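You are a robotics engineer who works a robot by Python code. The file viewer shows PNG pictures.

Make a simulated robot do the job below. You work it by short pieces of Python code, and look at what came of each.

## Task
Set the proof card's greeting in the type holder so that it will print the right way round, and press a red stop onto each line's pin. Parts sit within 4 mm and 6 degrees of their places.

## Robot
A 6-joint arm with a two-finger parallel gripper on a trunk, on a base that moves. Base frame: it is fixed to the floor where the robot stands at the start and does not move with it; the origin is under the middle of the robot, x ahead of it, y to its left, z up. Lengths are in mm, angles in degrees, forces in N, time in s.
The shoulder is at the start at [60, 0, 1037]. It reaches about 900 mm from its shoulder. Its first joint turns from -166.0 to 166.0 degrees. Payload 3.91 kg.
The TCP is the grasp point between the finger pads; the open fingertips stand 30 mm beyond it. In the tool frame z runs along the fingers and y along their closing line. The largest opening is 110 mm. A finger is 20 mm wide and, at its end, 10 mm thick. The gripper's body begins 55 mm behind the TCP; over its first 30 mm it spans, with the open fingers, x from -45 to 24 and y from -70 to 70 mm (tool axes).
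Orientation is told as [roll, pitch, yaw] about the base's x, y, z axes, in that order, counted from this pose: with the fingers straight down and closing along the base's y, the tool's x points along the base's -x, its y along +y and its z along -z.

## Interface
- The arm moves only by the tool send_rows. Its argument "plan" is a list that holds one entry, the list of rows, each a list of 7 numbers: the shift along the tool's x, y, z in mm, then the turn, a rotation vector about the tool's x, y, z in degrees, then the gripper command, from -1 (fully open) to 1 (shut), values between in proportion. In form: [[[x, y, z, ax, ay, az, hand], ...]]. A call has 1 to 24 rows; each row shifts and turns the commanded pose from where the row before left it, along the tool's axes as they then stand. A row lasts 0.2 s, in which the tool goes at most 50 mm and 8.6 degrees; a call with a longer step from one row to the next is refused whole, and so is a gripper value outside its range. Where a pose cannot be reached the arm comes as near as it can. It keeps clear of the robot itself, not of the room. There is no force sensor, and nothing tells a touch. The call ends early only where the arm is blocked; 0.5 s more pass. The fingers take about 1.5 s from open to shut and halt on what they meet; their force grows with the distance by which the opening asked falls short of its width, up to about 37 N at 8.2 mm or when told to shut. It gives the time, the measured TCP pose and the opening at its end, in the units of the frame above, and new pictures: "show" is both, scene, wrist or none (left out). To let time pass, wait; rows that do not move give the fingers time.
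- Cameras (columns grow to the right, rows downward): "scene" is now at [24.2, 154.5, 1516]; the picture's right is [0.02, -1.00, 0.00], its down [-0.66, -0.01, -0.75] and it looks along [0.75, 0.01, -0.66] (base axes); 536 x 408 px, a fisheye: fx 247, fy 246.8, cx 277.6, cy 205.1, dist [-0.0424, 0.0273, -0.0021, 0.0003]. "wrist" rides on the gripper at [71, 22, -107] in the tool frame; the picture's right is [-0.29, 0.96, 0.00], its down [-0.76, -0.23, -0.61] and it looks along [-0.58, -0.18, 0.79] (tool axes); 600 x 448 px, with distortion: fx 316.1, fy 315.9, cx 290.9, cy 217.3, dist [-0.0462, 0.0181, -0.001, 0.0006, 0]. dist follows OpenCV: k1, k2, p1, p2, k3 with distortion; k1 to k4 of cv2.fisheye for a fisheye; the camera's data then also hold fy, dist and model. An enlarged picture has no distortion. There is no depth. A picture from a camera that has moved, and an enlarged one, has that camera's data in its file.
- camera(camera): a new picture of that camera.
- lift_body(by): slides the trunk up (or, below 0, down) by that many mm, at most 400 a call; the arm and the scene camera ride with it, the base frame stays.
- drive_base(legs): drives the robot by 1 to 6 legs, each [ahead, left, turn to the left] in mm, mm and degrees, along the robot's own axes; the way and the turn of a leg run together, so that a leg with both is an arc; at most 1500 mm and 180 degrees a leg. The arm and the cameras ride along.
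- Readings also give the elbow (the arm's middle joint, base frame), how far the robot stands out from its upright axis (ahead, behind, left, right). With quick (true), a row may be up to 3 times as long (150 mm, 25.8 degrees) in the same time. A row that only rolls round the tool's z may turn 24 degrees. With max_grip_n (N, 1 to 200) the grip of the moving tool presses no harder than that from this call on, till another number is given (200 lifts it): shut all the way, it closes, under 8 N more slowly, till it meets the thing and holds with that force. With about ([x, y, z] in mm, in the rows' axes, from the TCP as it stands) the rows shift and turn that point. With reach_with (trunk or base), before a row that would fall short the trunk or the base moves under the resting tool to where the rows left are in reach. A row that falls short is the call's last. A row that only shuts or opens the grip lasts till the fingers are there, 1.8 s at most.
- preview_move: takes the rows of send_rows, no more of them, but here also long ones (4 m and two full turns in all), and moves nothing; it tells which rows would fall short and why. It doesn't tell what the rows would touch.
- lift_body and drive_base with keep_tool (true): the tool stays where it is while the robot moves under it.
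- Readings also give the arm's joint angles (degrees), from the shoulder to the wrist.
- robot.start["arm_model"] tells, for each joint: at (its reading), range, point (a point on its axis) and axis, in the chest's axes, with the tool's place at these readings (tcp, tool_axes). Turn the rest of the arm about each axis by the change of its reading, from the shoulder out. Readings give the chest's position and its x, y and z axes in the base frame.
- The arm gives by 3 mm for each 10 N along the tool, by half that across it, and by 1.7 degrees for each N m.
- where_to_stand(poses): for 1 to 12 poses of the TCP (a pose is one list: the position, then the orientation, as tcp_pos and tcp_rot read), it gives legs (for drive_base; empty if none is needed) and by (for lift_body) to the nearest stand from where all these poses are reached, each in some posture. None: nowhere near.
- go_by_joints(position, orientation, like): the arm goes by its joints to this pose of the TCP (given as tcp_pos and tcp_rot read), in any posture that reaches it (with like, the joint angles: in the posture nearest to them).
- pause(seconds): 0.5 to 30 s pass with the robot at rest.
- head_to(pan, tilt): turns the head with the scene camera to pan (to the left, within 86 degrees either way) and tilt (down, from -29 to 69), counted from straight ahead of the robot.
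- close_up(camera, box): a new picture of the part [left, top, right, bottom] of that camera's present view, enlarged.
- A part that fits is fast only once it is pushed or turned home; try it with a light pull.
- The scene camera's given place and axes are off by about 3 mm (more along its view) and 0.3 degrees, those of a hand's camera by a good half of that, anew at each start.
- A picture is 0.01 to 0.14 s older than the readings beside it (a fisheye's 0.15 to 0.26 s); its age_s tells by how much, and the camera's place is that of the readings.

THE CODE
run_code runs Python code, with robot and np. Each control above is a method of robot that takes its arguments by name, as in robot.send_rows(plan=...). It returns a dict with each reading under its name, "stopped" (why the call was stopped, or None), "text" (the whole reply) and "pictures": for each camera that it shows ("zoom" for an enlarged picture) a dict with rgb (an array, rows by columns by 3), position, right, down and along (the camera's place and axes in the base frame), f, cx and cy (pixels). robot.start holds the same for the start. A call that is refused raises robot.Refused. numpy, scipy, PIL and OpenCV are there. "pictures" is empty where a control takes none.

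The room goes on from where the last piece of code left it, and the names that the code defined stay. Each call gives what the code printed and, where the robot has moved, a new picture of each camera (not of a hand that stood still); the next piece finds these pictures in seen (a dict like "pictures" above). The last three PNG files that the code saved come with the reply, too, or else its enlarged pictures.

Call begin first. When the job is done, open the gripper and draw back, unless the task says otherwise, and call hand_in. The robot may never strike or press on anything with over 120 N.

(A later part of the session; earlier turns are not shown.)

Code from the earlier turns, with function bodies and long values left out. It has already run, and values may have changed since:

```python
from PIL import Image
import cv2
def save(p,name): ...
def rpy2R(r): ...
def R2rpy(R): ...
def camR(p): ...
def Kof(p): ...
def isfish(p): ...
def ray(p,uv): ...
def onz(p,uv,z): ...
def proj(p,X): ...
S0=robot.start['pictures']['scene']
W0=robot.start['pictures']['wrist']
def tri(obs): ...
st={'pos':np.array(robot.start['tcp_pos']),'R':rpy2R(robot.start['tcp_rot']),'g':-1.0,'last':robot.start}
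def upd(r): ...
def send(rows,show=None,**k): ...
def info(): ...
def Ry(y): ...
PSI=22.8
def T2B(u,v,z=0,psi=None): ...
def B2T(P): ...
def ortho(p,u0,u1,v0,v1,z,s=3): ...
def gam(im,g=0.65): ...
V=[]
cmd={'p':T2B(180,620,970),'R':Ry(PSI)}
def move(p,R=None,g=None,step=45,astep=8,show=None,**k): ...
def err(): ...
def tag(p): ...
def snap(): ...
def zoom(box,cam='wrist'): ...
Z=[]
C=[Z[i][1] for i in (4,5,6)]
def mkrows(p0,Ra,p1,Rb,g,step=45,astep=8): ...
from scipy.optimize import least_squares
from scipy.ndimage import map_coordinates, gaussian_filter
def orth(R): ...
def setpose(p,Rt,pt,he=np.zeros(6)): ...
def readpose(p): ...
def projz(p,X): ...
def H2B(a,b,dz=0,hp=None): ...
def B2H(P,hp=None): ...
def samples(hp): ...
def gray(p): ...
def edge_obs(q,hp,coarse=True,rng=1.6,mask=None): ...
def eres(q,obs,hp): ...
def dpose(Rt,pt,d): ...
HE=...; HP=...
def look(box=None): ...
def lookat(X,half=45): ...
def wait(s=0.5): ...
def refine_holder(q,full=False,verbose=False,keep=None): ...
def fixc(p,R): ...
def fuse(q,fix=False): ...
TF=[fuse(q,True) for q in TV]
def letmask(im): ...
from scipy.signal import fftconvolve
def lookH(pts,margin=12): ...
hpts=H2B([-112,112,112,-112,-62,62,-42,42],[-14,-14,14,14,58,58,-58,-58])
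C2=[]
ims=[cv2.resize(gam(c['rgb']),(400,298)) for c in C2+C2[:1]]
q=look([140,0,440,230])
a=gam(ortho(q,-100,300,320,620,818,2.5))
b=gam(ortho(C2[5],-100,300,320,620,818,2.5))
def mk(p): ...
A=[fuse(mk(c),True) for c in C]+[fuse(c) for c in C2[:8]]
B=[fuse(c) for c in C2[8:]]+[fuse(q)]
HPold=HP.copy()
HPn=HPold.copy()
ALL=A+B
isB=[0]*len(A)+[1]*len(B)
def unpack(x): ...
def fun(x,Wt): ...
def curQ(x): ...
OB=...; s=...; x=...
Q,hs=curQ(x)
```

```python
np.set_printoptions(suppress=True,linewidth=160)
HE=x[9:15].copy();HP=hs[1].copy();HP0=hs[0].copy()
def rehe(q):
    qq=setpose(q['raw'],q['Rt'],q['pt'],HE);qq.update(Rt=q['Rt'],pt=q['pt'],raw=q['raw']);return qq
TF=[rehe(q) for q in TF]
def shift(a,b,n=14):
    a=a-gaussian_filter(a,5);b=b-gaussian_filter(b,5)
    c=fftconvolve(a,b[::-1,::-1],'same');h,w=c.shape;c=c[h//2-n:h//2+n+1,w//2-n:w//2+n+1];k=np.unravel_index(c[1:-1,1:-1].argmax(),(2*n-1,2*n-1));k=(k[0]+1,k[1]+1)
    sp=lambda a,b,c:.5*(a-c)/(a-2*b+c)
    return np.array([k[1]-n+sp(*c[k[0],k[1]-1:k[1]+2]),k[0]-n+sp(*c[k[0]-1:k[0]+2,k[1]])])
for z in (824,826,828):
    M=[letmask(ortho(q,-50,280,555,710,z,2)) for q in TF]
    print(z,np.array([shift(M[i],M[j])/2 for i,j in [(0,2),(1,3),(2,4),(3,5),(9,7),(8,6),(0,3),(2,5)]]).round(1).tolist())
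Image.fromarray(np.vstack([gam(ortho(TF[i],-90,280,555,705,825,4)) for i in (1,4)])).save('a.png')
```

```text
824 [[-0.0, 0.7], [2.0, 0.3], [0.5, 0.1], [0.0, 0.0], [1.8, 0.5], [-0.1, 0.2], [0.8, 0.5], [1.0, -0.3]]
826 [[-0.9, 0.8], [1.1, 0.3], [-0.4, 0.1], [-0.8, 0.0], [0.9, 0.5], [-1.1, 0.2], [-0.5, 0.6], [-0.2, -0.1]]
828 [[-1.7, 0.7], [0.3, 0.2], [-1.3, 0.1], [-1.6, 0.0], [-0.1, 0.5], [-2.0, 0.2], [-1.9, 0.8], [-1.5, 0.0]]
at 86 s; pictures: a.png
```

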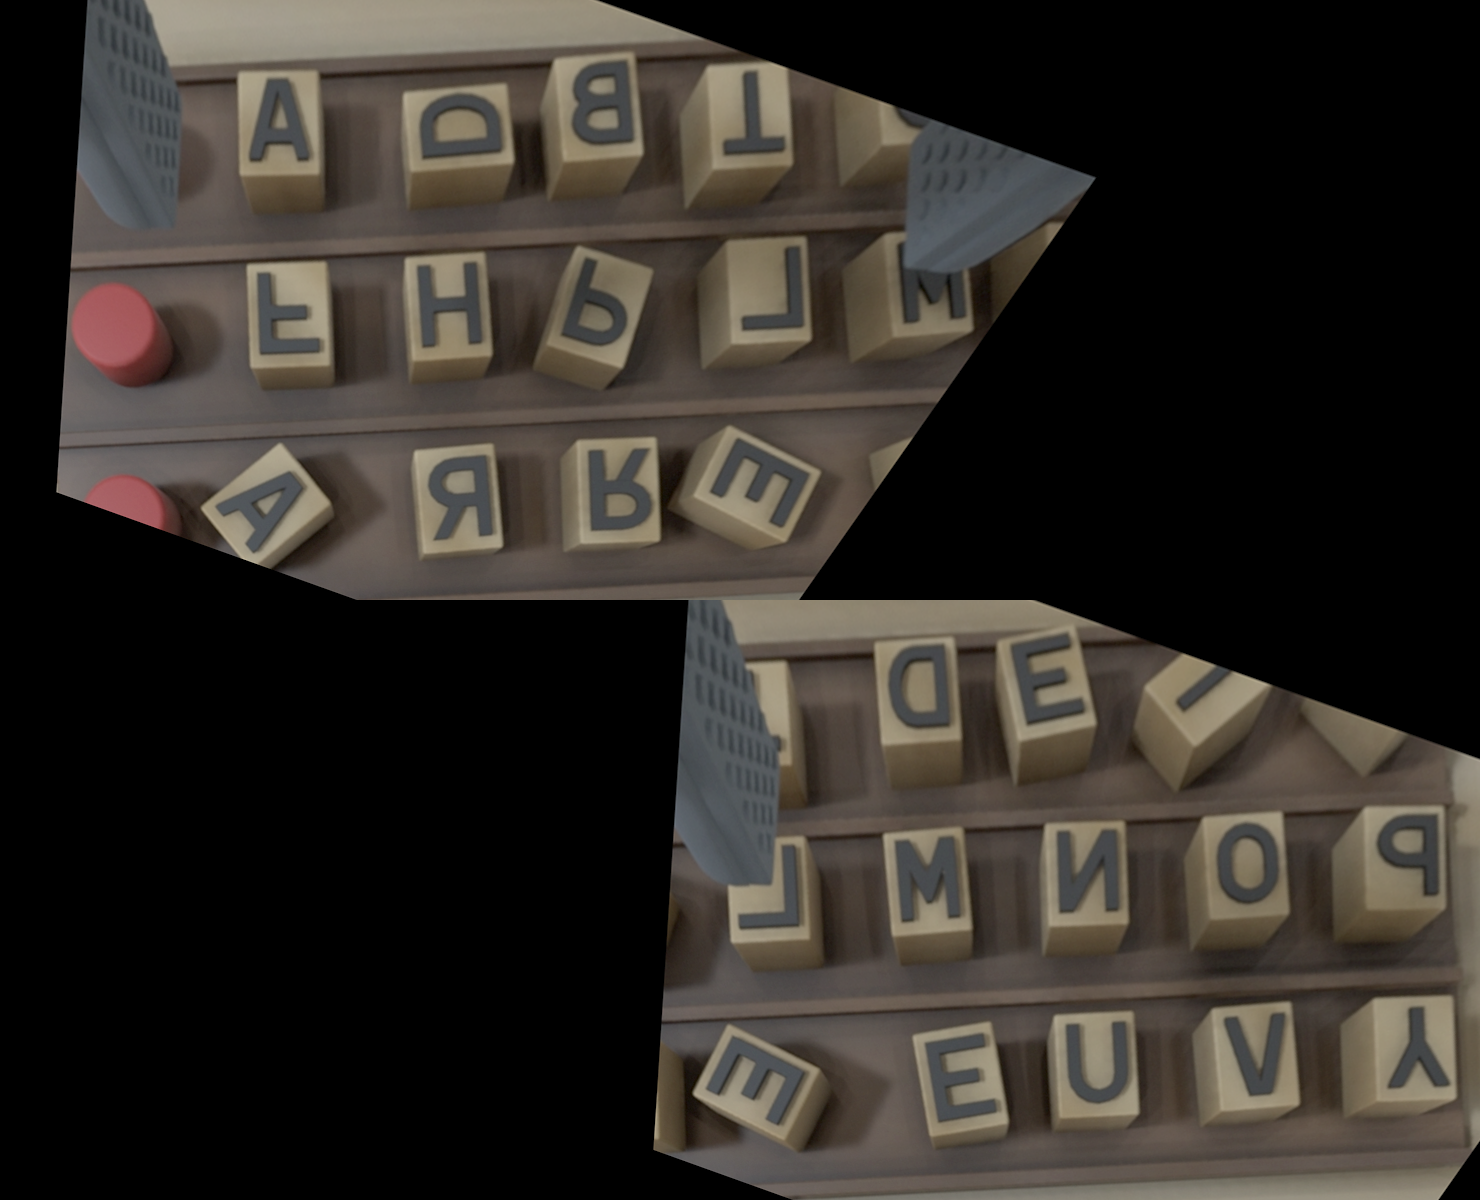

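```python
z1=robot.close_up(camera='scene',box=[300,290,380,380])['pictures']['zoom']
Image.fromarray(gam(z1['rgb'])).save('a.png')
Image.fromarray(cv2.resize(gam(W0['rgb'][0:200,200:400]),None,fx=4,fy=4,interpolation=cv2.INTER_CUBIC)).save('b.png')
print('table corner',B2T(onz(W0,[(301,152)],800)).round(),B2T(onz(S0,[(377,286),(312,194)],800)).round())
print('card bottom',B2T(onz(S0,[(227,232),(289,216)],805)).round())
for z in (900,920,940,960): print(z,B2T(onz(S0,[(218,190),(282,176)],z)).round().tolist())
Image.fromarray(np.hstack([gam(Z[0][0]['rgb']),gam(V[5]['rgb']),gam(V[3]['rgb'])])).save('c.png')
```

```text
table corner [[330. 321. 800.]] [[331. 317. 800.]
 [349. 851. 800.]]
card bottom [[-77. 758. 805.]
 [187. 751. 805.]]
900 [[-67.0, 913.0, 900.0], [218.0, 905.0, 900.0]]
920 [[-69.0, 886.0, 920.0], [207.0, 878.0, 920.0]]
940 [[-71.0, 859.0, 940.0], [195.0, 851.0, 940.0]]
960 [[-73.0, 832.0, 960.0], [184.0, 825.0, 960.0]]
at 86 s; pictures: a.png, b.png, c.png
```

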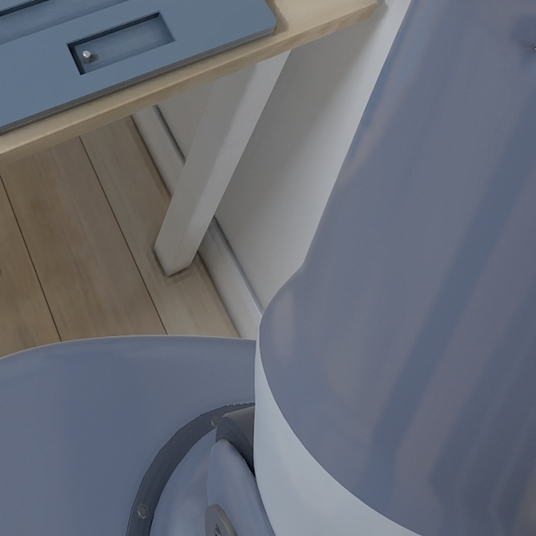

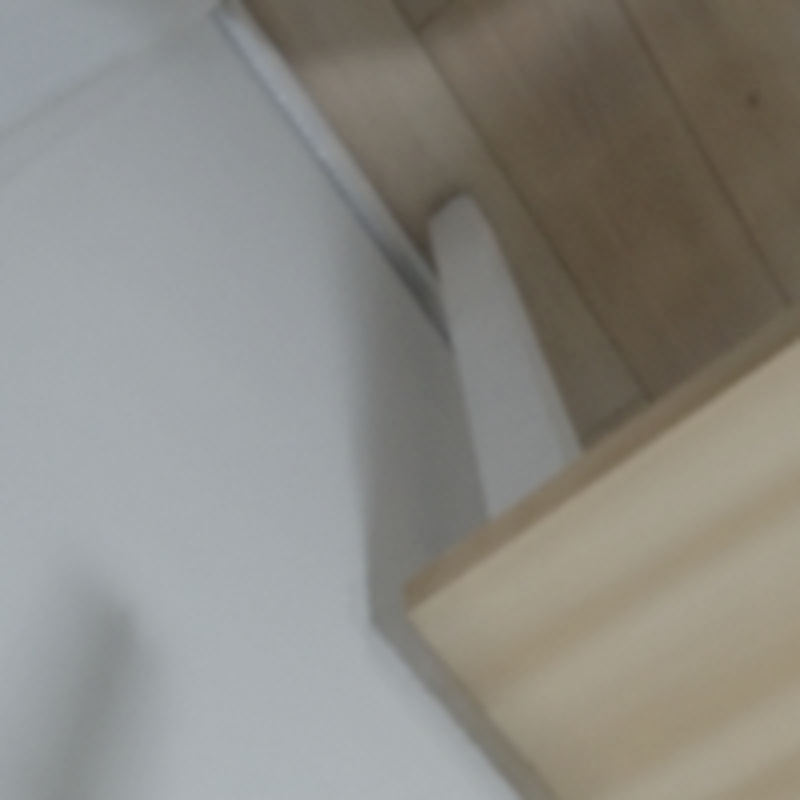

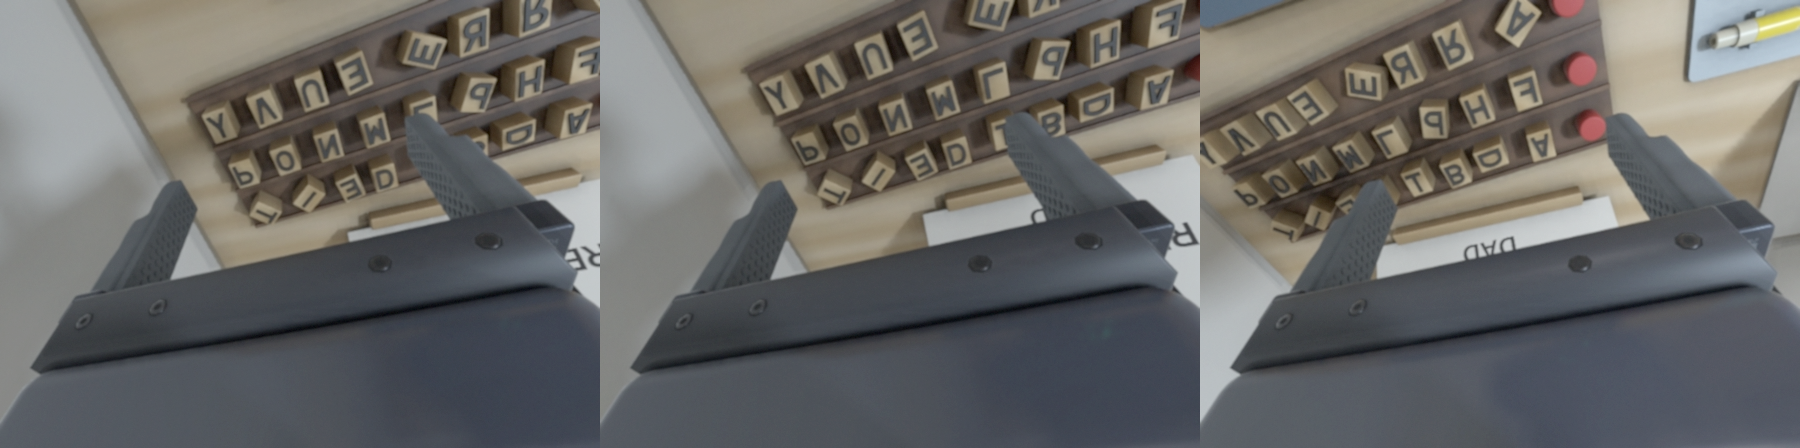

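```python
print('skirting',B2T(onz(z1,[(131,117),(240,336)],0)).round(),B2T(onz(W0,[(200+245/4,5/4),(200+430/4,258/4)],0)).round())
print('table edge',B2T(onz(Z[0][0],[(85,5),(222,266)],800)).round())
def orthoP(q,c,ang,ha,hb,z,s=6):
    # patch round c (base xy); patch 'up' is the base direction ang (deg)
    t=np.radians(ang);a=(np.arange(int(2*ha*s))+.5)/s-ha;b=hb-(np.arange(int(2*hb*s))+.5)/s
    A_,B_=np.meshgrid(a,b);X=np.stack([c[0]+A_*np.sin(t)+B_*np.cos(t),c[1]-A_*np.cos(t)+B_*np.sin(t),np.full_like(A_,z)],-1).reshape(-1,3)
    uv=projz(q,X).astype(np.float32).reshape(*A_.shape,2);return cv2.remap(q['rgb'],uv[...,0],uv[...,1],cv2.INTER_CUBIC)
BW,BL=20.,26.
def rectscore(g,q,c,ang,z,w=BW,l=BL,e=0.45):
    t=np.radians(ang);ea=np.array([np.sin(t),-np.cos(t),0]);eb=np.array([np.cos(t),np.sin(t),0]);c=np.array([c[0],c[1],z]);sc=0
    for n,tn,hn,ht in((ea,eb,w/2,l/2),(-ea,eb,w/2,l/2),(eb,ea,l/2,w/2),(-eb,ea,l/2,w/2)):
        P=c+n*hn+np.linspace(-ht+1.5,ht-1.5,16)[:,None]*tn
        ui=projz(q,P-n*e);uo=projz(q,P+n*e)
        d=map_coordinates(g,[ui[:,1],ui[:,0]],order=1,mode='nearest')-map_coordinates(g,[uo[:,1],uo[:,0]],order=1,mode='nearest')
        far=(q['position']-c-n*hn)@n<0
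        sc+=np.mean(np.tanh(d/0.6))*(1 if far else .6)
    return sc
from scipy.optimize import minimize
def redg(q,s=0.7): return gaussian_filter(np.log(q['rgb'][...,:2].astype(float).mean(2)+8),s)
def fitrect(q,c,ang,z,rng=2.,arng=5):
    g=redg(q);best=(-9,)
    for dx in np.arange(-rng,rng+.1,.8):
        for dy in np.arange(-rng,rng+.1,.8):
            for da in np.arange(-arng,arng+.1,2.5):
                s=rectscore(g,q,(c[0]+dx,c[1]+dy),ang+da,z,e=.7)
                if s>best[0]: best=(s,c[0]+dx,c[1]+dy,ang+da)
    x0=np.array(best[1:]);r=minimize(lambda x:-rectscore(g,q,x[:2],x[2],z),x0,method='Nelder-Mead',options=dict(initial_simplex=np.vstack([x0,x0+np.diag([.4,.4,1.5])]),xatol=.02,fatol=1e-4))
    return r.x[:2],r.x[2],-r.fun
ZT=824.6
def px(x,y): return (-90+x/4,705-(y%600)/4)
# name: (u,v), letter-up angle in table frame (ccw from +v), view index
B0={'A1':(px(280,122),1,1),'D1':(px(457,127),-86,1),'T1':(px(750,113),181,2),'D2':(px(917,688),3,4),'E1':(px(1043,680),191,4),'I':((212,680),-50,5),'T2':((255,684),41,5),
'H':(px(447,306),3,1),'P1':(px(600,305),162,1),'M':(px(927,880),3,4),'N':(px(1086,873),1,4),'P2':(px(1405,858),1,5),
'A2':(px(268,508),-50,0),'R1':(px(458,499),4,1),'R2':(px(618,491),181,2),'E2':(px(761,485),62,2),'E3':(px(960,1080),191,4),'Y':(px(1413,1048),181,5),
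'B':(px(598,108),4,1),'F':(px(290,313),181,1),'L':(px(768,290),1,2),'O':(px(1247,866),3,5),'U':(px(1095,1064),2,4),'V':(px(1254,1058),5,5)}
BK={};ims=[]
for k,((u,v),a,vi) in B0.items():
    c,ang,s=fitrect(TF[vi],T2B(u,v),a+PSI,ZT);BK[k]=dict(c=c,ang=ang)
    print(k,B2T([*c,0])[:2].round(1),round(ang-PSI,1),round(s,2))
    im=gam(orthoP(TF[vi],c,ang,17,20,ZT)).copy();cv2.rectangle(im,(42,42),(162,198),(0,255,0),1);cv2.putText(im,k,(3,20),0,.7,(255,255,0),2);ims.append(im)
Image.fromarray(np.vstack([np.hstack(ims[i:i+8]) for i in(0,8,16)])).save('a.png')
```

```text
skirting [[341. 569.   0.]
 [336. 254.   0.]] [[329. 150.   0.]
 [331. 389.   0.]]
table edge [[330. 484. 800.]
 [346. 766. 800.]]
A1 [-20.4 674.5] 1.0 2.15
D1 [ 24.7 673.3] -84.7 2.09
T1 [ 97.  676.6] 183.4 2.22
D2 [139.5 682.5] 4.1 2.37
E1 [171.7 684.5] 192.3 1.72
I [212.3 684.3] -49.8 2.15
T2 [256.2 686.8] 44.1 0.99
H [ 22.2 628.5] 4.1 2.37
P1 [ 60.1 628.4] 163.0 2.19
M [141.9 634.8] 5.1 2.79
N [181.8 636.7] 2.4 2.16
P2 [261.6 640.7] 1.3 2.03
A2 [-24.8 578.5] -50.7 2.44
R1 [ 24.6 580.4] 5.1 2.48
R2 [ 63.9 582.8] 179.8 2.75
E2 [ 98.6 584.6] 61.4 2.72
E3 [150.1 585.3] 189.9 2.94
Y [264.  592.8] 182.2 2.3
B [ 59.9 678.6] 5.3 1.95
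F [-17.9 626.4] 182.1 2.53
L [101.7 632.8] 3.0 2.02
O [221.6 638.7] 4.1 2.4
U [184.2 588.9] 3.0 2.44
V [224.1 590.8] 5.0 2.43
at 86 s; pictures: a.png
```

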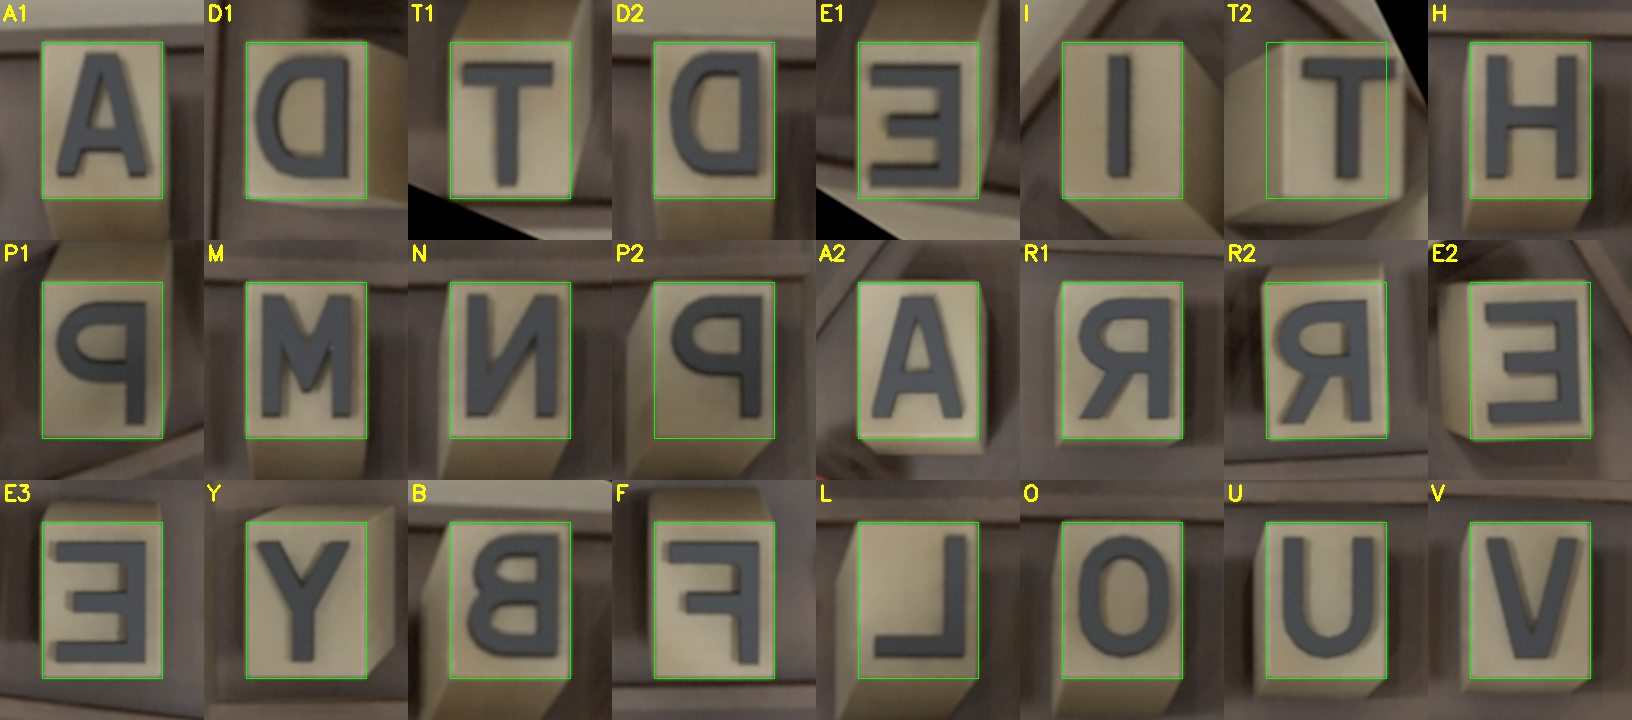

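```python
BK['T2']['c']=BK['T2']['c']+2.7*np.array([np.sin(np.radians(66.9)),-np.cos(np.radians(66.9))])
def G(w): return float(np.clip(1-w/55,-1,1))
def hold(n=1,g=None,**k):
    if g is not None: st['g']=g
    return send([[0,0,0,0,0,0,st['g']]]*n,**k)
def yaw_of(R): return R2rpy(R)[2]
def wrapy(y): return (y+150)%360-150
def goto(p,yaw,g=None,step=45):
    # turn the long way if needed, never through the joint limit
    y0=wrapy(yaw_of(cmd['R']));y1=wrapy(yaw);p=np.array(p,float)
    if abs(y1-y0)>150:
        move((cmd['p']+p)/2,Ry((y0+y1)/2),g,step)
    return move(p,Ry(y1),g,step)
def dirv(a): a=np.radians(a);return np.array([np.cos(a),np.sin(a),0])
GD=9.;OFF=3.;ZSAFE=905
def grasp_pose(k,flip=False):
    b=BK[k];p=np.array([*b['c'],ZT-GD+30])+OFF*dirv(b['ang']+90)
    return p,wrapy(b['ang']+(90 if flip else -90))
def toolbox(q,pts):
    return q['pt']+np.array(pts,float)@q['Rt'].T
NEAR=[222,75,362,215]
p,y=grasp_pose('H')
goto([p[0],p[1],ZSAFE+20],y,G(34));move(p+[0,0,GD+10]);wait();err()
q=fuse(look(NEAR))
c,ang,s=fitrect(q,BK['H']['c'],BK['H']['ang'],ZT);print(B2T([*(c-BK['H']['c']),0]),ang-BK['H']['ang'],s)
def drawpts(q,im,X,col=(0,255,0),closed=True):
    uv=projz(q,X);cv2.polylines(im,[np.round(uv*16).astype(np.int32)],closed,col,1,cv2.LINE_AA,4)
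def rectpts(c,ang,z,w=BW,l=BL): return np.array([np.array([c[0],c[1],z])+sa*w/2*dirv(ang-90)+sb*l/2*dirv(ang) for sa,sb in((1,1),(1,-1),(-1,-1),(-1,1))])
im=gam(q['rgb']).copy();drawpts(q,im,rectpts(c,ang,ZT))
for sg in(1,-1):
    w=st['w']/2;drawpts(q,im,toolbox(q,[[10,sg*w,30],[-10,sg*w,30],[-10,sg*w,0],[10,sg*w,0]]),(255,0,0))
Image.fromarray(cv2.resize(im,None,fx=2,fy=2,interpolation=cv2.INTER_CUBIC)).save('a.png')
```

```text
t 90.6 cmd [ 19.2 628.3 864.6] e [ 0.4 -1.   0.7] er [-0.1  -0.01  0.13] w 34.3
[-0.44569417 -0.04498324  0.        ] 0.09956965050200495 2.5582260499391465
at 91 s; pictures: scene, wrist, a.png
```

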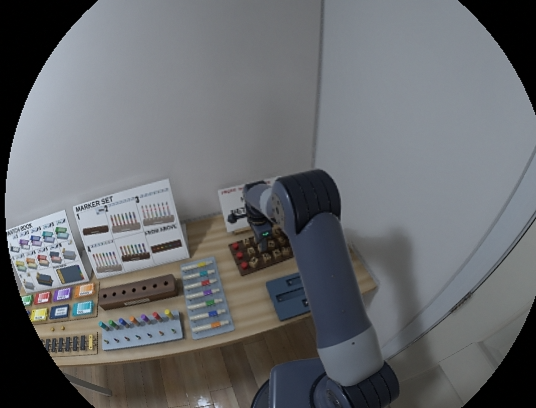

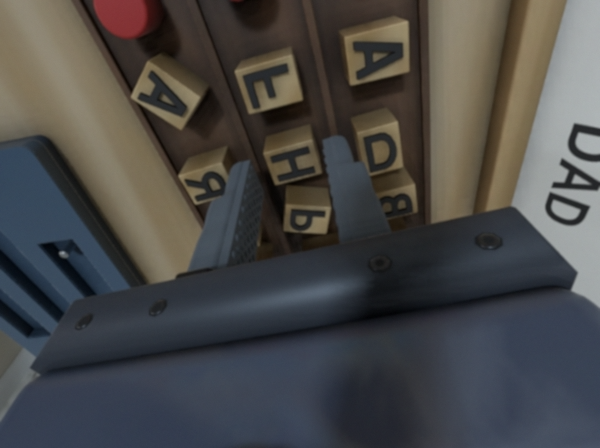

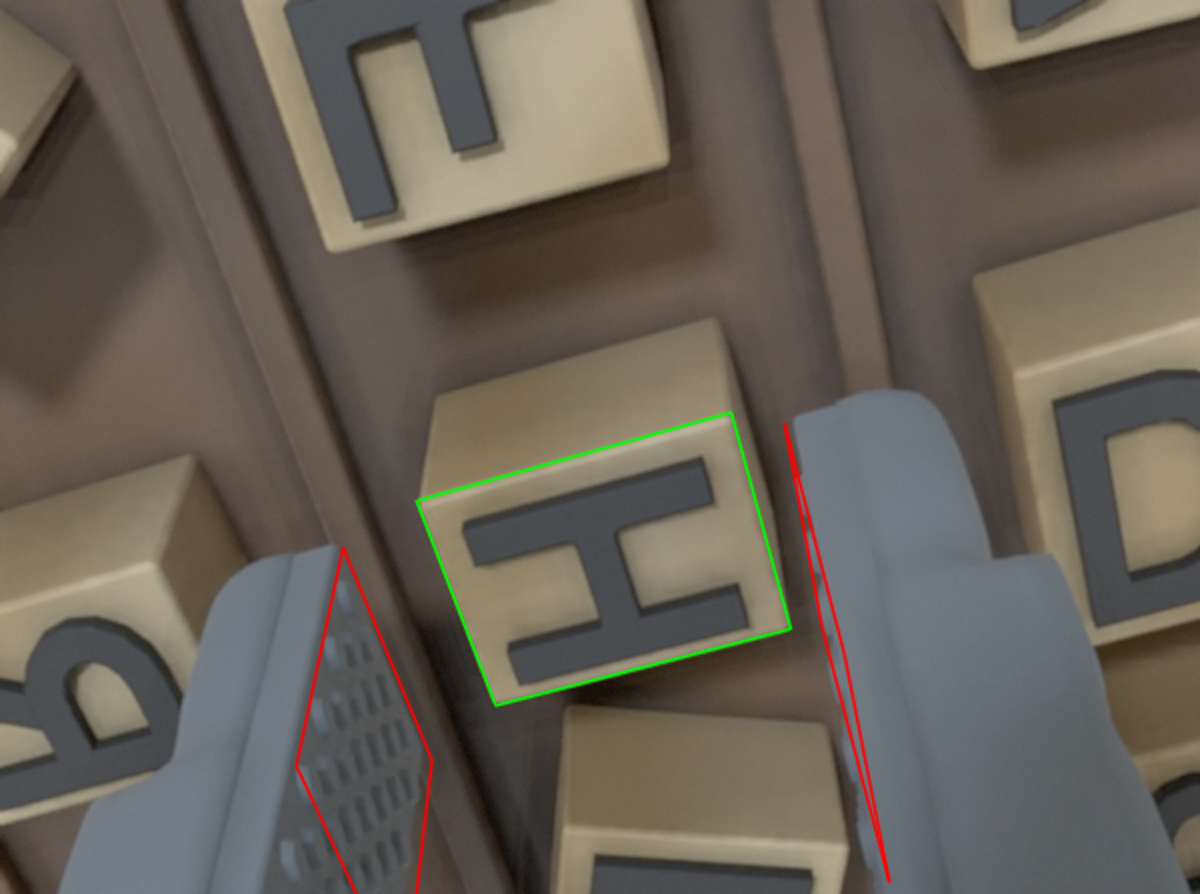

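```python
BK['H'].update(c=c,ang=ang)
p,y=grasp_pose('H')
move(p,Ry(y),step=12);err();qa=fuse(look(NEAR))
hold(1,1.0,max_grip_n=15);hold(2);print(st['w']);qb=fuse(look(NEAR))
move(p+[0,0,45],step=25);wait();err();qc=fuse(look(NEAR))
Image.fromarray(np.hstack([gam(q['rgb']) for q in (qa,qb,qc)])).save('a.png')
```

```text
t 91.5 cmd [ 18.8 628.2 845.6] e [ 0.5 -2.3 -0.1] er [-0.1  -0.01  0.03] w 34.3
25.3
t 94.5 cmd [ 18.8 628.2 890.6] e [-0.1 -2.   0.5] er [ 0.11 -0.19  0.03] w 25.3
at 94 s; pictures: scene, wrist, a.png
```

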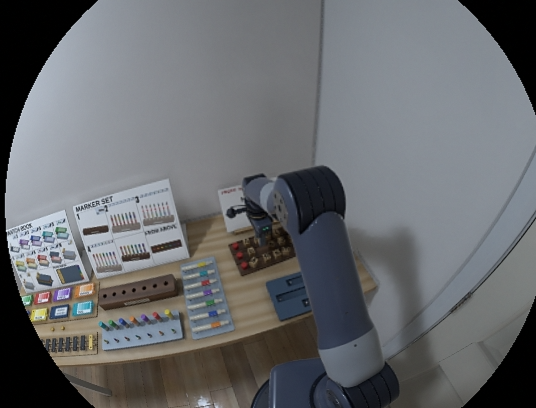

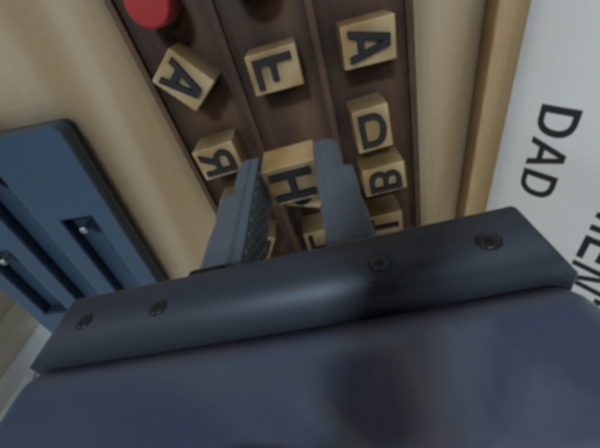

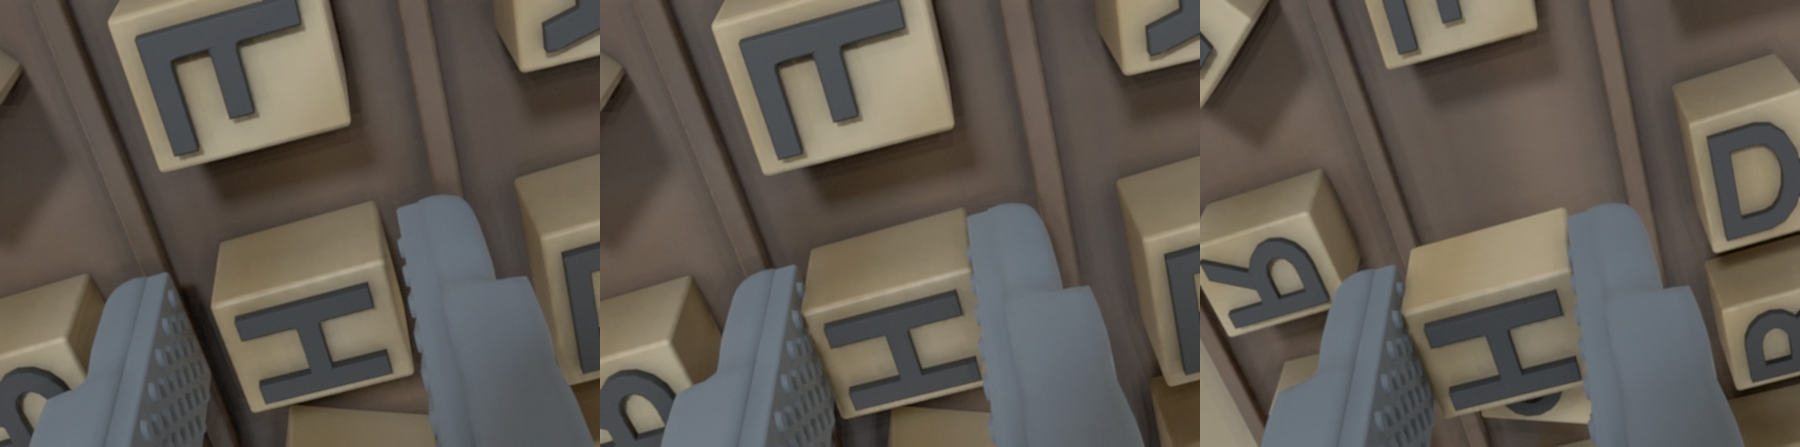

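```python
def toolcam(q):
    t=setpose(q['raw'],np.eye(3),np.zeros(3),HE);return t
tc=toolcam(qc)
def f(x):
    P=np.array([[10,-13,x[3]],[10,13,x[3]],[10,-13,0],[-10,-13,0]])+x[:3]
    return (projz(tc,P)-[(208,251),(365,208),(203,314),(246,419)]).ravel()
s=least_squares(f,[-3,0,21,22]);print(s.x.round(2),s.fun.round(1))
LINE={0:(HP[4],HP[8]),1:(HP[5],0.),2:(HP[6],-HP[8])}
def slot_ab(line,i): L,b=LINE[line];return L/2-0.6-10-i*20.15,b
a,b=slot_ab(0,0)
move([*cmd['p'][:2],ZSAFE]);goto([*H2B(a-6,b)[:2],ZSAFE],HP[3]-90);move(H2B(a-6,b,44+12));wait();err()
qh=fuse(look([190,0,400,215]));qr=refine_holder(qh,verbose=True)
im=gam(qr['rgb']).copy()
for L,b0 in LINE.values(): drawpts(qr,im,H2B([L/2,L/2,-L/2,-L/2],b0+HP[7]/2*np.array([1,-1,-1,1])))
Image.fromarray(cv2.resize(im,None,fx=2,fy=2,interpolation=cv2.INTER_CUBIC)).save('a.png')
```

```text
[-4.09 -0.17 22.68 20.39] [ 2.8  0.5  0.1 -0.  -1.5 -0.7 -1.1  0.4]
t 98.3 cmd [156.5 452.4 872.2] e [-1.3 -1.4 -2.1] er [ 0.09 -0.2   0.5 ] w 25.3
n 69 d [-0.48 -0.61 -0.77  0.02 -0.02  0.11] res 0.04
at 98 s; pictures: scene, wrist, a.png
```

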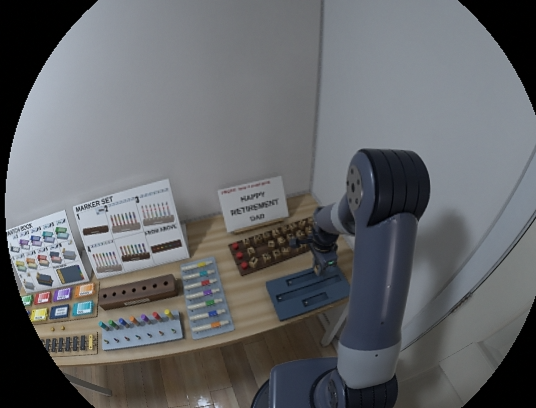

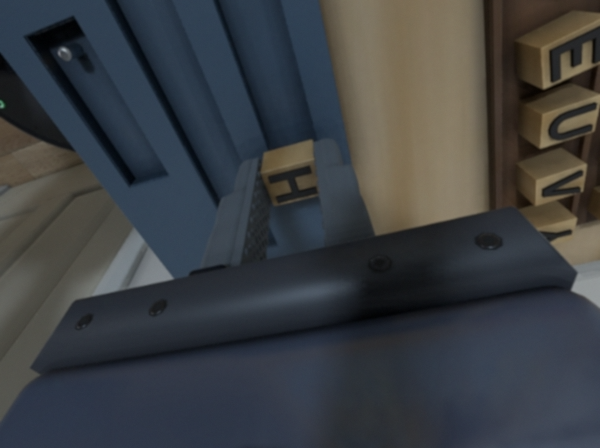

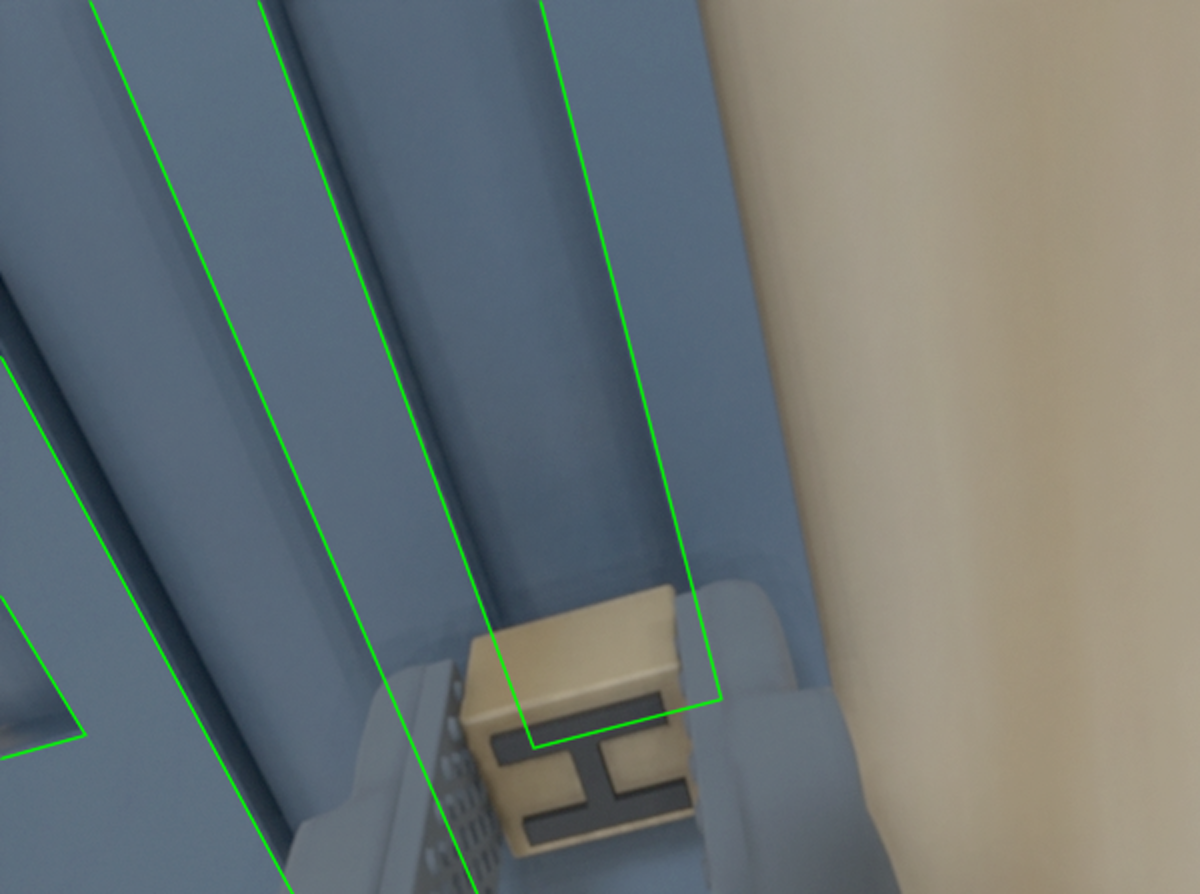

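```python
WIDE=[170,0,420,215]
def measure(verbose=False):
    q=fuse(look(WIDE));qr=refine_holder(q,verbose=verbose);return qr
def blockH(qr,off):
    # bottom centre of the held thing in the holder frame, and its yaw error
    P=qr['pt']+qr['Rt']@np.array(off);y=(yaw_of(qr['Rt'])-HP[3]+180)%180-90
    return B2H(P),y
def hvec(da,db,dz=0): return H2B(da,db,dz)-H2B(0,0,0)
def servo(tgt,off,n=4,tol=(0.5,0.2,0.7),verbose=True):
    for it in range(n):
        qr=measure();h,y=blockH(qr,off);e=np.array(tgt)-h
        if verbose: print('  servo',h.round(2),'err',e.round(2),'yaw',round(y,2))
        if (abs(e)<tol).all() and abs(y)<0.5: return qr,True
        if abs(e).max()>5: print('LARGE ERROR');return qr,False
        if it==n-1: break
        move(cmd['p']+hvec(*e),Ry(yaw_of(cmd['R'])-(y if abs(y)>.3 else 0)));wait()
    return qr,False
def overlay(qr,off=None,H=22):
    im=gam(qr['rgb']).copy()
    for L,b0 in LINE.values(): drawpts(qr,im,H2B([L/2,L/2,-L/2,-L/2],b0+HP[7]/2*np.array([1,-1,-1,1])))
    if off is not None:
        o=np.array(off)
        drawpts(qr,im,toolbox(qr,o+[[10,-13,0],[10,13,0],[10,13,-H],[10,-13,-H]]),(255,0,0))
        drawpts(qr,im,toolbox(qr,o+[[10,-13,-H],[10,13,-H],[-10,13,-H],[-10,-13,-H]]),(255,0,0))
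    return im
off=np.array([-3.9,-0.1,43.3])
move(H2B(a-3+off[0],b,off[2]+3),step=10);wait()
qr,ok=servo([a-3,b,3],off);err()
Image.fromarray(cv2.resize(overlay(qr,off,21.3)[180:,130:470],None,fx=3.5,fy=3.5,interpolation=cv2.INTER_CUBIC)).save('a.png')
```

```text
servo [42.93 43.32  0.84] err [5.45 0.59 2.16] yaw 0.31
LARGE ERROR
t 99.5 cmd [155.6 452.4 862.5] e [-0.7 -1.3 -1.6] er [ 0.09 -0.2   0.5 ] w 25.3
at 100 s; pictures: scene, wrist, a.png
```

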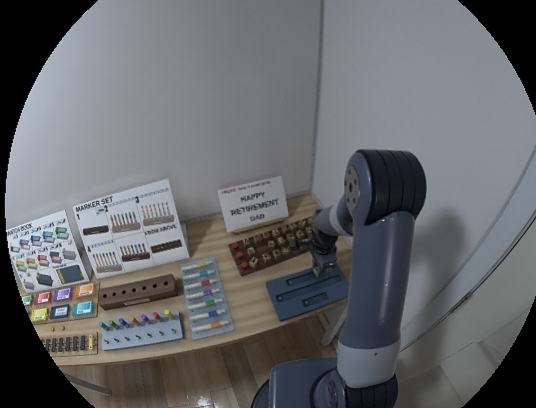

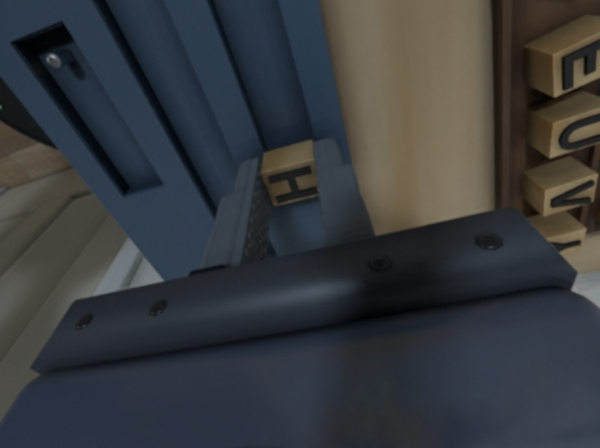

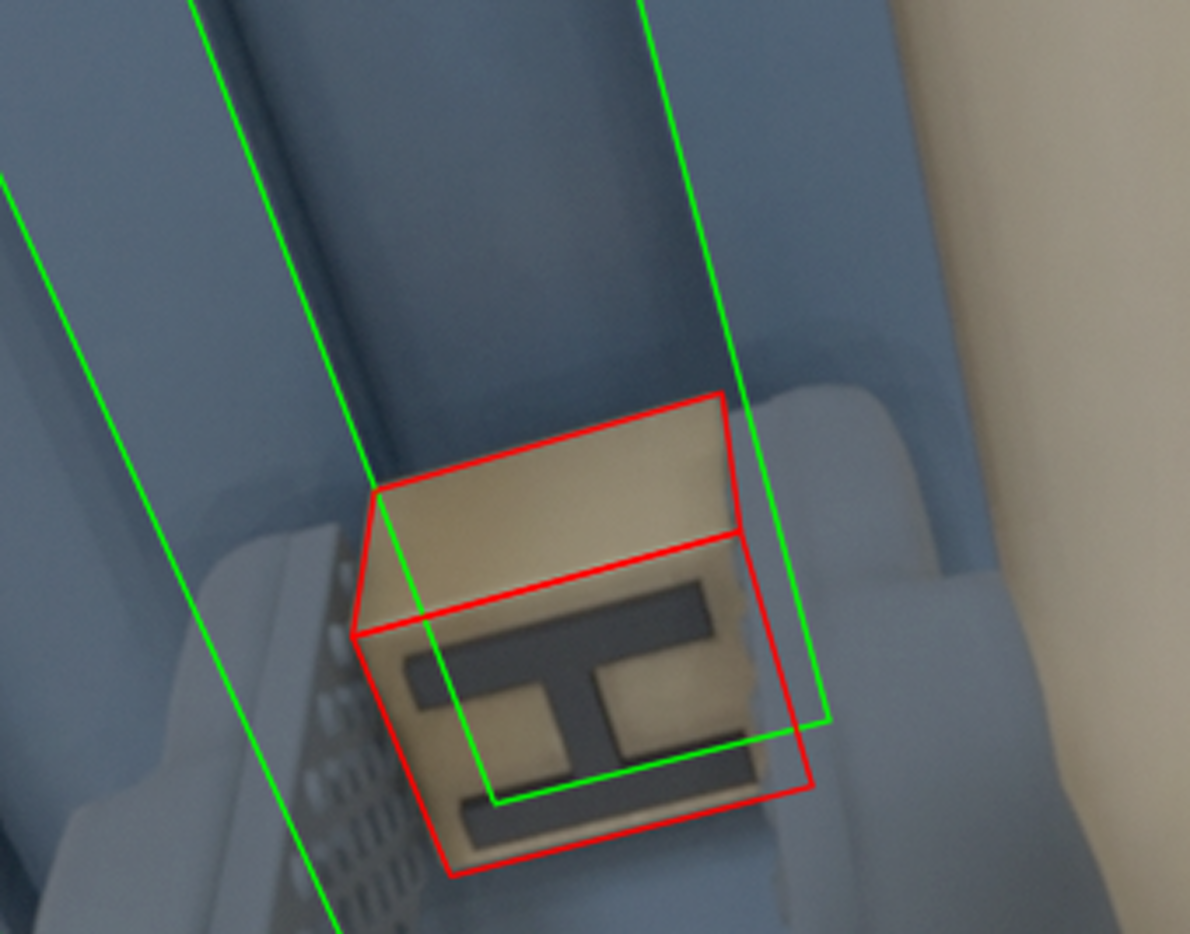

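```python
HANDPOLY=np.array([(0,448),(30,365),(72,292),(185,265),(222,160),(255,145),(312,130),(345,130),(362,160),(385,225),(515,200),(580,270),(600,448)],np.int32)
HM=np.zeros((448,600),np.uint8);cv2.fillPoly(HM,[HANDPOLY],1);HM=cv2.dilate(HM,np.ones((9,9),np.uint8))
HMO=np.zeros((448,600),np.uint8);cv2.fillPoly(HMO,[np.array([(0,448),(30,365),(72,292),(160,175),(185,175),(200,205),(178,275),(445,215),(400,155),(402,110),(430,108),(540,195),(580,270),(600,448)],np.int32)],1);HMO=cv2.dilate(HMO,np.ones((9,9),np.uint8))
def looks(boxes):
    s=snap();out=[]
    Rt,pt=readpose(s)
    for b in boxes:
        p=zoom(b);p['rel']=orth(camR(s).T@camR(p));q=setpose(p,Rt,pt,HE);q.update(Rt=Rt,pt=pt,raw=p,snap=s);out.append(fuse(q));out[-1]['snap']=s
    return out
def obs_masked(q,hp,da,db,rng):
    h2=hp.copy();h2[:2]+=(H2B(da,db,0,hp)-H2B(0,0,0,hp))[:2]
    o,_=edge_obs(q,h2,False,rng)
    if len(o)==0: return np.zeros((0,5))
    d=np.c_[(o[:,:2]-[q['cx'],q['cy']])/q['f'],np.ones(len(o))]@q['raw']['rel'].T
    s=q['snap'];uv,_=cv2.projectPoints(d,np.zeros(3),np.zeros(3),Kof(s),np.array(s['dist'],float));uv=np.clip(uv.reshape(-1,2),0,[599,447]).astype(int)
    M=HMO if st['w']>100 else HM
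    k=M[uv[:,1],uv[:,0]]==0
    f=q['rgb'].astype(float);nb=cv2.dilate((f[...,2]<1.1*f[...,0]).astype(np.uint8)*(f.sum(2)>90).astype(np.uint8),np.ones((7,7),np.uint8))
    k&=nb[o[:,1].astype(int),o[:,0].astype(int)]==0
    return o[k]
def refine_multi(qs,verbose=False):
    Rt,pt=qs[0]['Rt'],qs[0]['pt'];d=np.zeros(6)
    def cams(d):
        R2,p2=dpose(Rt,pt,d);out=[]
        for q in qs:
            c=setpose(q['raw'],R2,p2,HE);c.update(Rt=R2,pt=p2,raw=q['raw'],snap=q['snap']);out.append(c)
        return out
    for rng,scs in((2.6,(1.,.5)),(1.4,(.4,.25)),(.9,(.2,.2))):
        os_=[obs_masked(c,HP,0,0,rng) for c in cams(d)]
        rf=lambda d:np.concatenate([eres(c,o,HP) for c,o in zip(cams(d),os_) if len(o)]+[np.zeros(0)])
        for sc in scs:
            W=1/0.35/np.sqrt(1+(rf(d)/sc)**2)
            d=least_squares(lambda d:np.r_[rf(d)*W,d[:3]/0.9,d[3:]/0.1],d,method='lm').x
    e=rf(d);oa=np.vstack(os_);good=abs(e)<.3
    infoq=dict(n=int(good.sum()),nend=int((good&(oa[:,3]==1)).sum()),res=float(np.median(abs(e))) if len(e) else 9,d=d)
    if verbose: print('   fit',infoq['n'],infoq['nend'],round(infoq['res'],2),d.round(2))
    out=cams(d);out[0]['info']=infoq;return out
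BOXES=[[190,0,400,215],[10,0,250,230],[350,0,590,200]]
def measure(verbose=True): return refine_multi(looks(BOXES),verbose)[0]
qr,ok=servo([a-3,b,3],off);err()
Image.fromarray(cv2.resize(overlay(qr,off,21.3)[180:,130:470],None,fx=3.5,fy=3.5,interpolation=cv2.INTER_CUBIC)).save('a.png')
```

```text
fit 147 27 0.06 [-0.78 -0.7  -1.42  0.01  0.01  0.04]
  servo [48.49 43.27  0.84] err [-0.12  0.64  2.16] yaw 0.3
   fit 148 27 0.06 [-0.15 -0.47 -0.73  0.01  0.01  0.03]
  servo [48.37 44.07  3.16] err [ 0.01 -0.16 -0.16] yaw 0.28
t 100.5 cmd [155.5 453.1 864.6] e [-1.4 -0.9 -1.6] er [ 0.09 -0.2   0.5 ] w 25.3
at 101 s; pictures: scene, wrist, a.png
```

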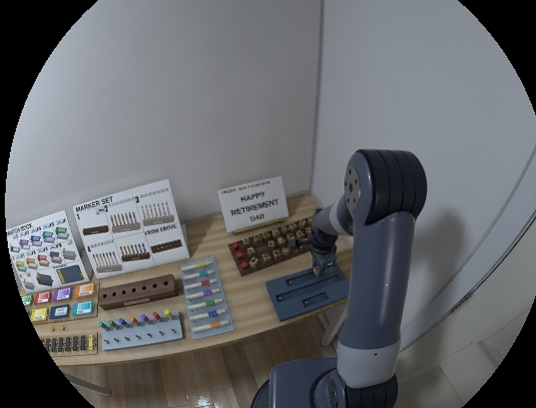

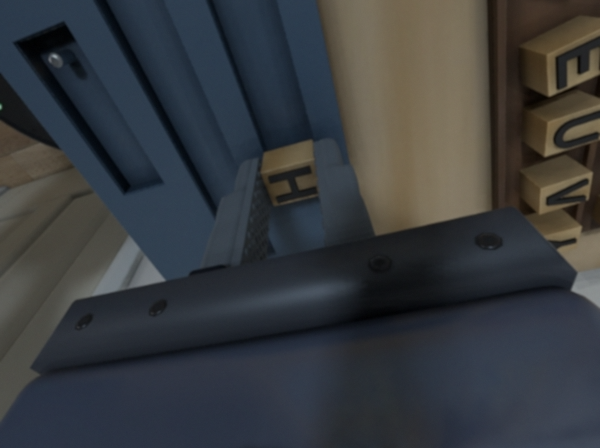

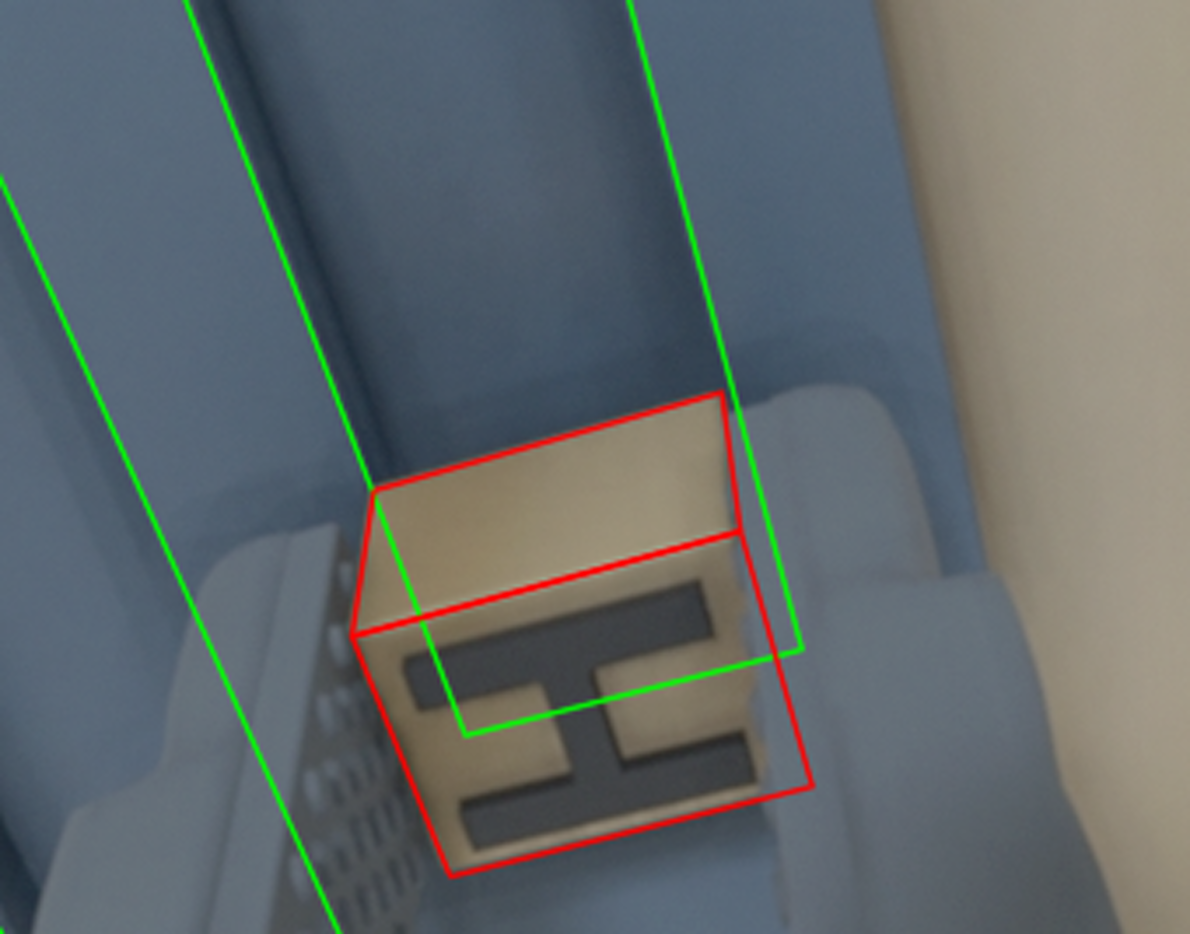

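```python
move(cmd['p']+hvec(0,-.15,-7.5),step=5);wait();q1=measure();print(blockH(q1,off));err()
h,_=blockH(q1,off)
if h[2]<-3.3:
    move(cmd['p']+hvec(0,0,-8.5-h[2]),step=5);move(cmd['p']+hvec(a-h[0],0,0),step=3);wait();q2=measure();print(blockH(q2,off));err()
    Image.fromarray(np.hstack([cv2.resize(overlay(q,off,21.3)[180:,130:470],None,fx=2.5,fy=2.5,interpolation=cv2.INTER_CUBIC) for q in (q1,q2)])).save('a.png')
```

```text
fit 143 26 0.06 [ 0.36 -0.84 -0.38  0.    0.03  0.04]
(array([49.50356502, 44.00714524, -3.11258571]), np.float64(0.27362441846804586))
t 101.7 cmd [155.5 452.9 857.1] e [-0.2  0.6  0.4] er [-0.01 -0.2   0.5 ] w 25.3
at 102 s; pictures: scene, wrist, 223_zoom.png, 224_zoom.png, 225_zoom.png
```

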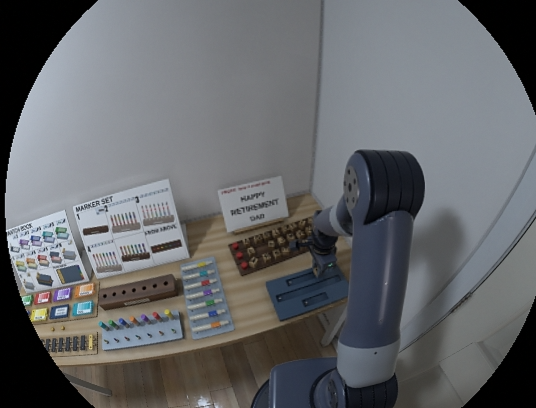

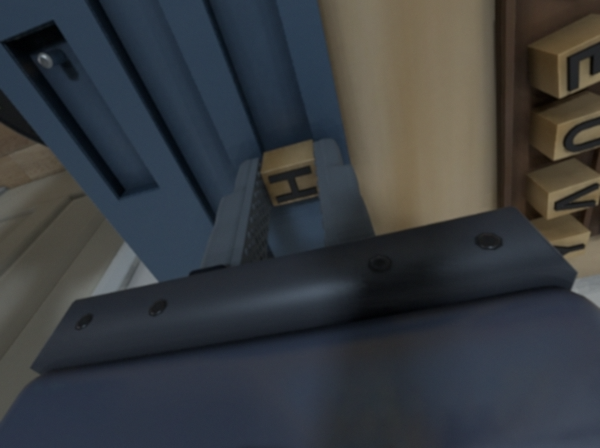

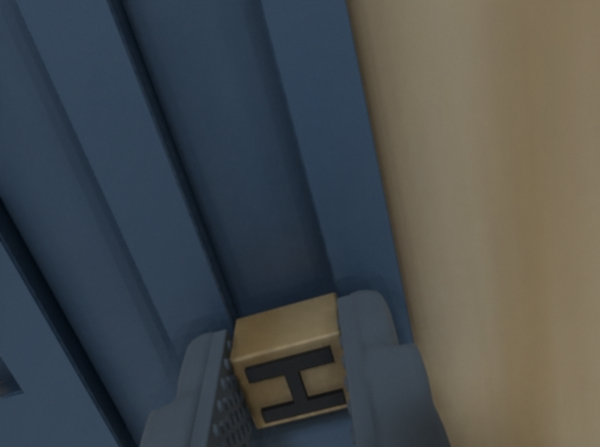

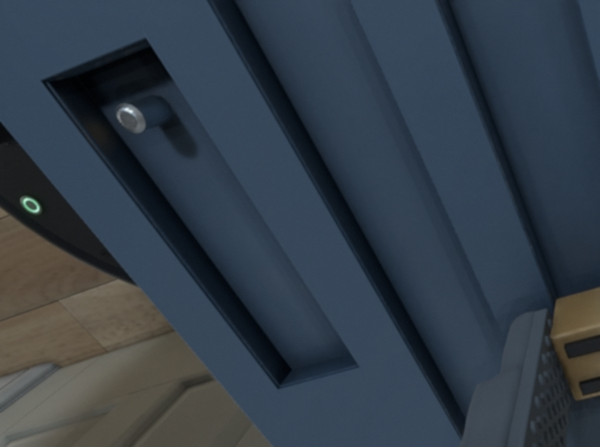

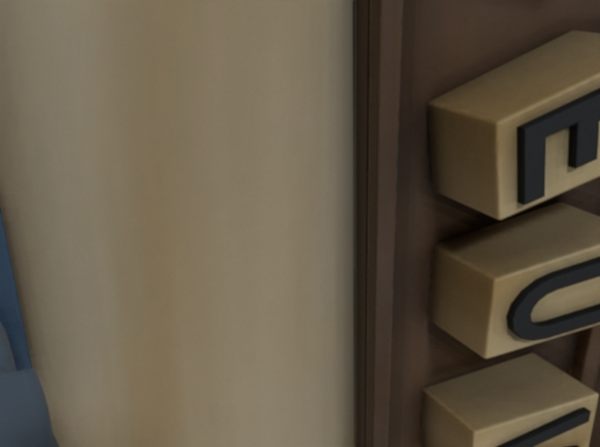

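```python
move(cmd['p']+hvec(0,0,-4),step=4);wait();q2=measure();print(blockH(q2,off));err()
Image.fromarray(np.hstack([cv2.resize(overlay(q,off,21.3)[180:,130:470],None,fx=2.5,fy=2.5,interpolation=cv2.INTER_CUBIC) for q in (q1,q2)])).save('a.png')
```

```text
fit 143 25 0.05 [-0.35 -1.28 -0.84 -0.01  0.01  0.02]
(array([49.62869209, 43.60845937, -6.47235075]), np.float64(0.31796477165102033))
t 102.8 cmd [155.5 452.9 853.1] e [ 1.4 -0.3  0.1] er [ 0.09 -0.2   0.5 ] w 25.3
at 103 s; pictures: scene, wrist, a.png
```

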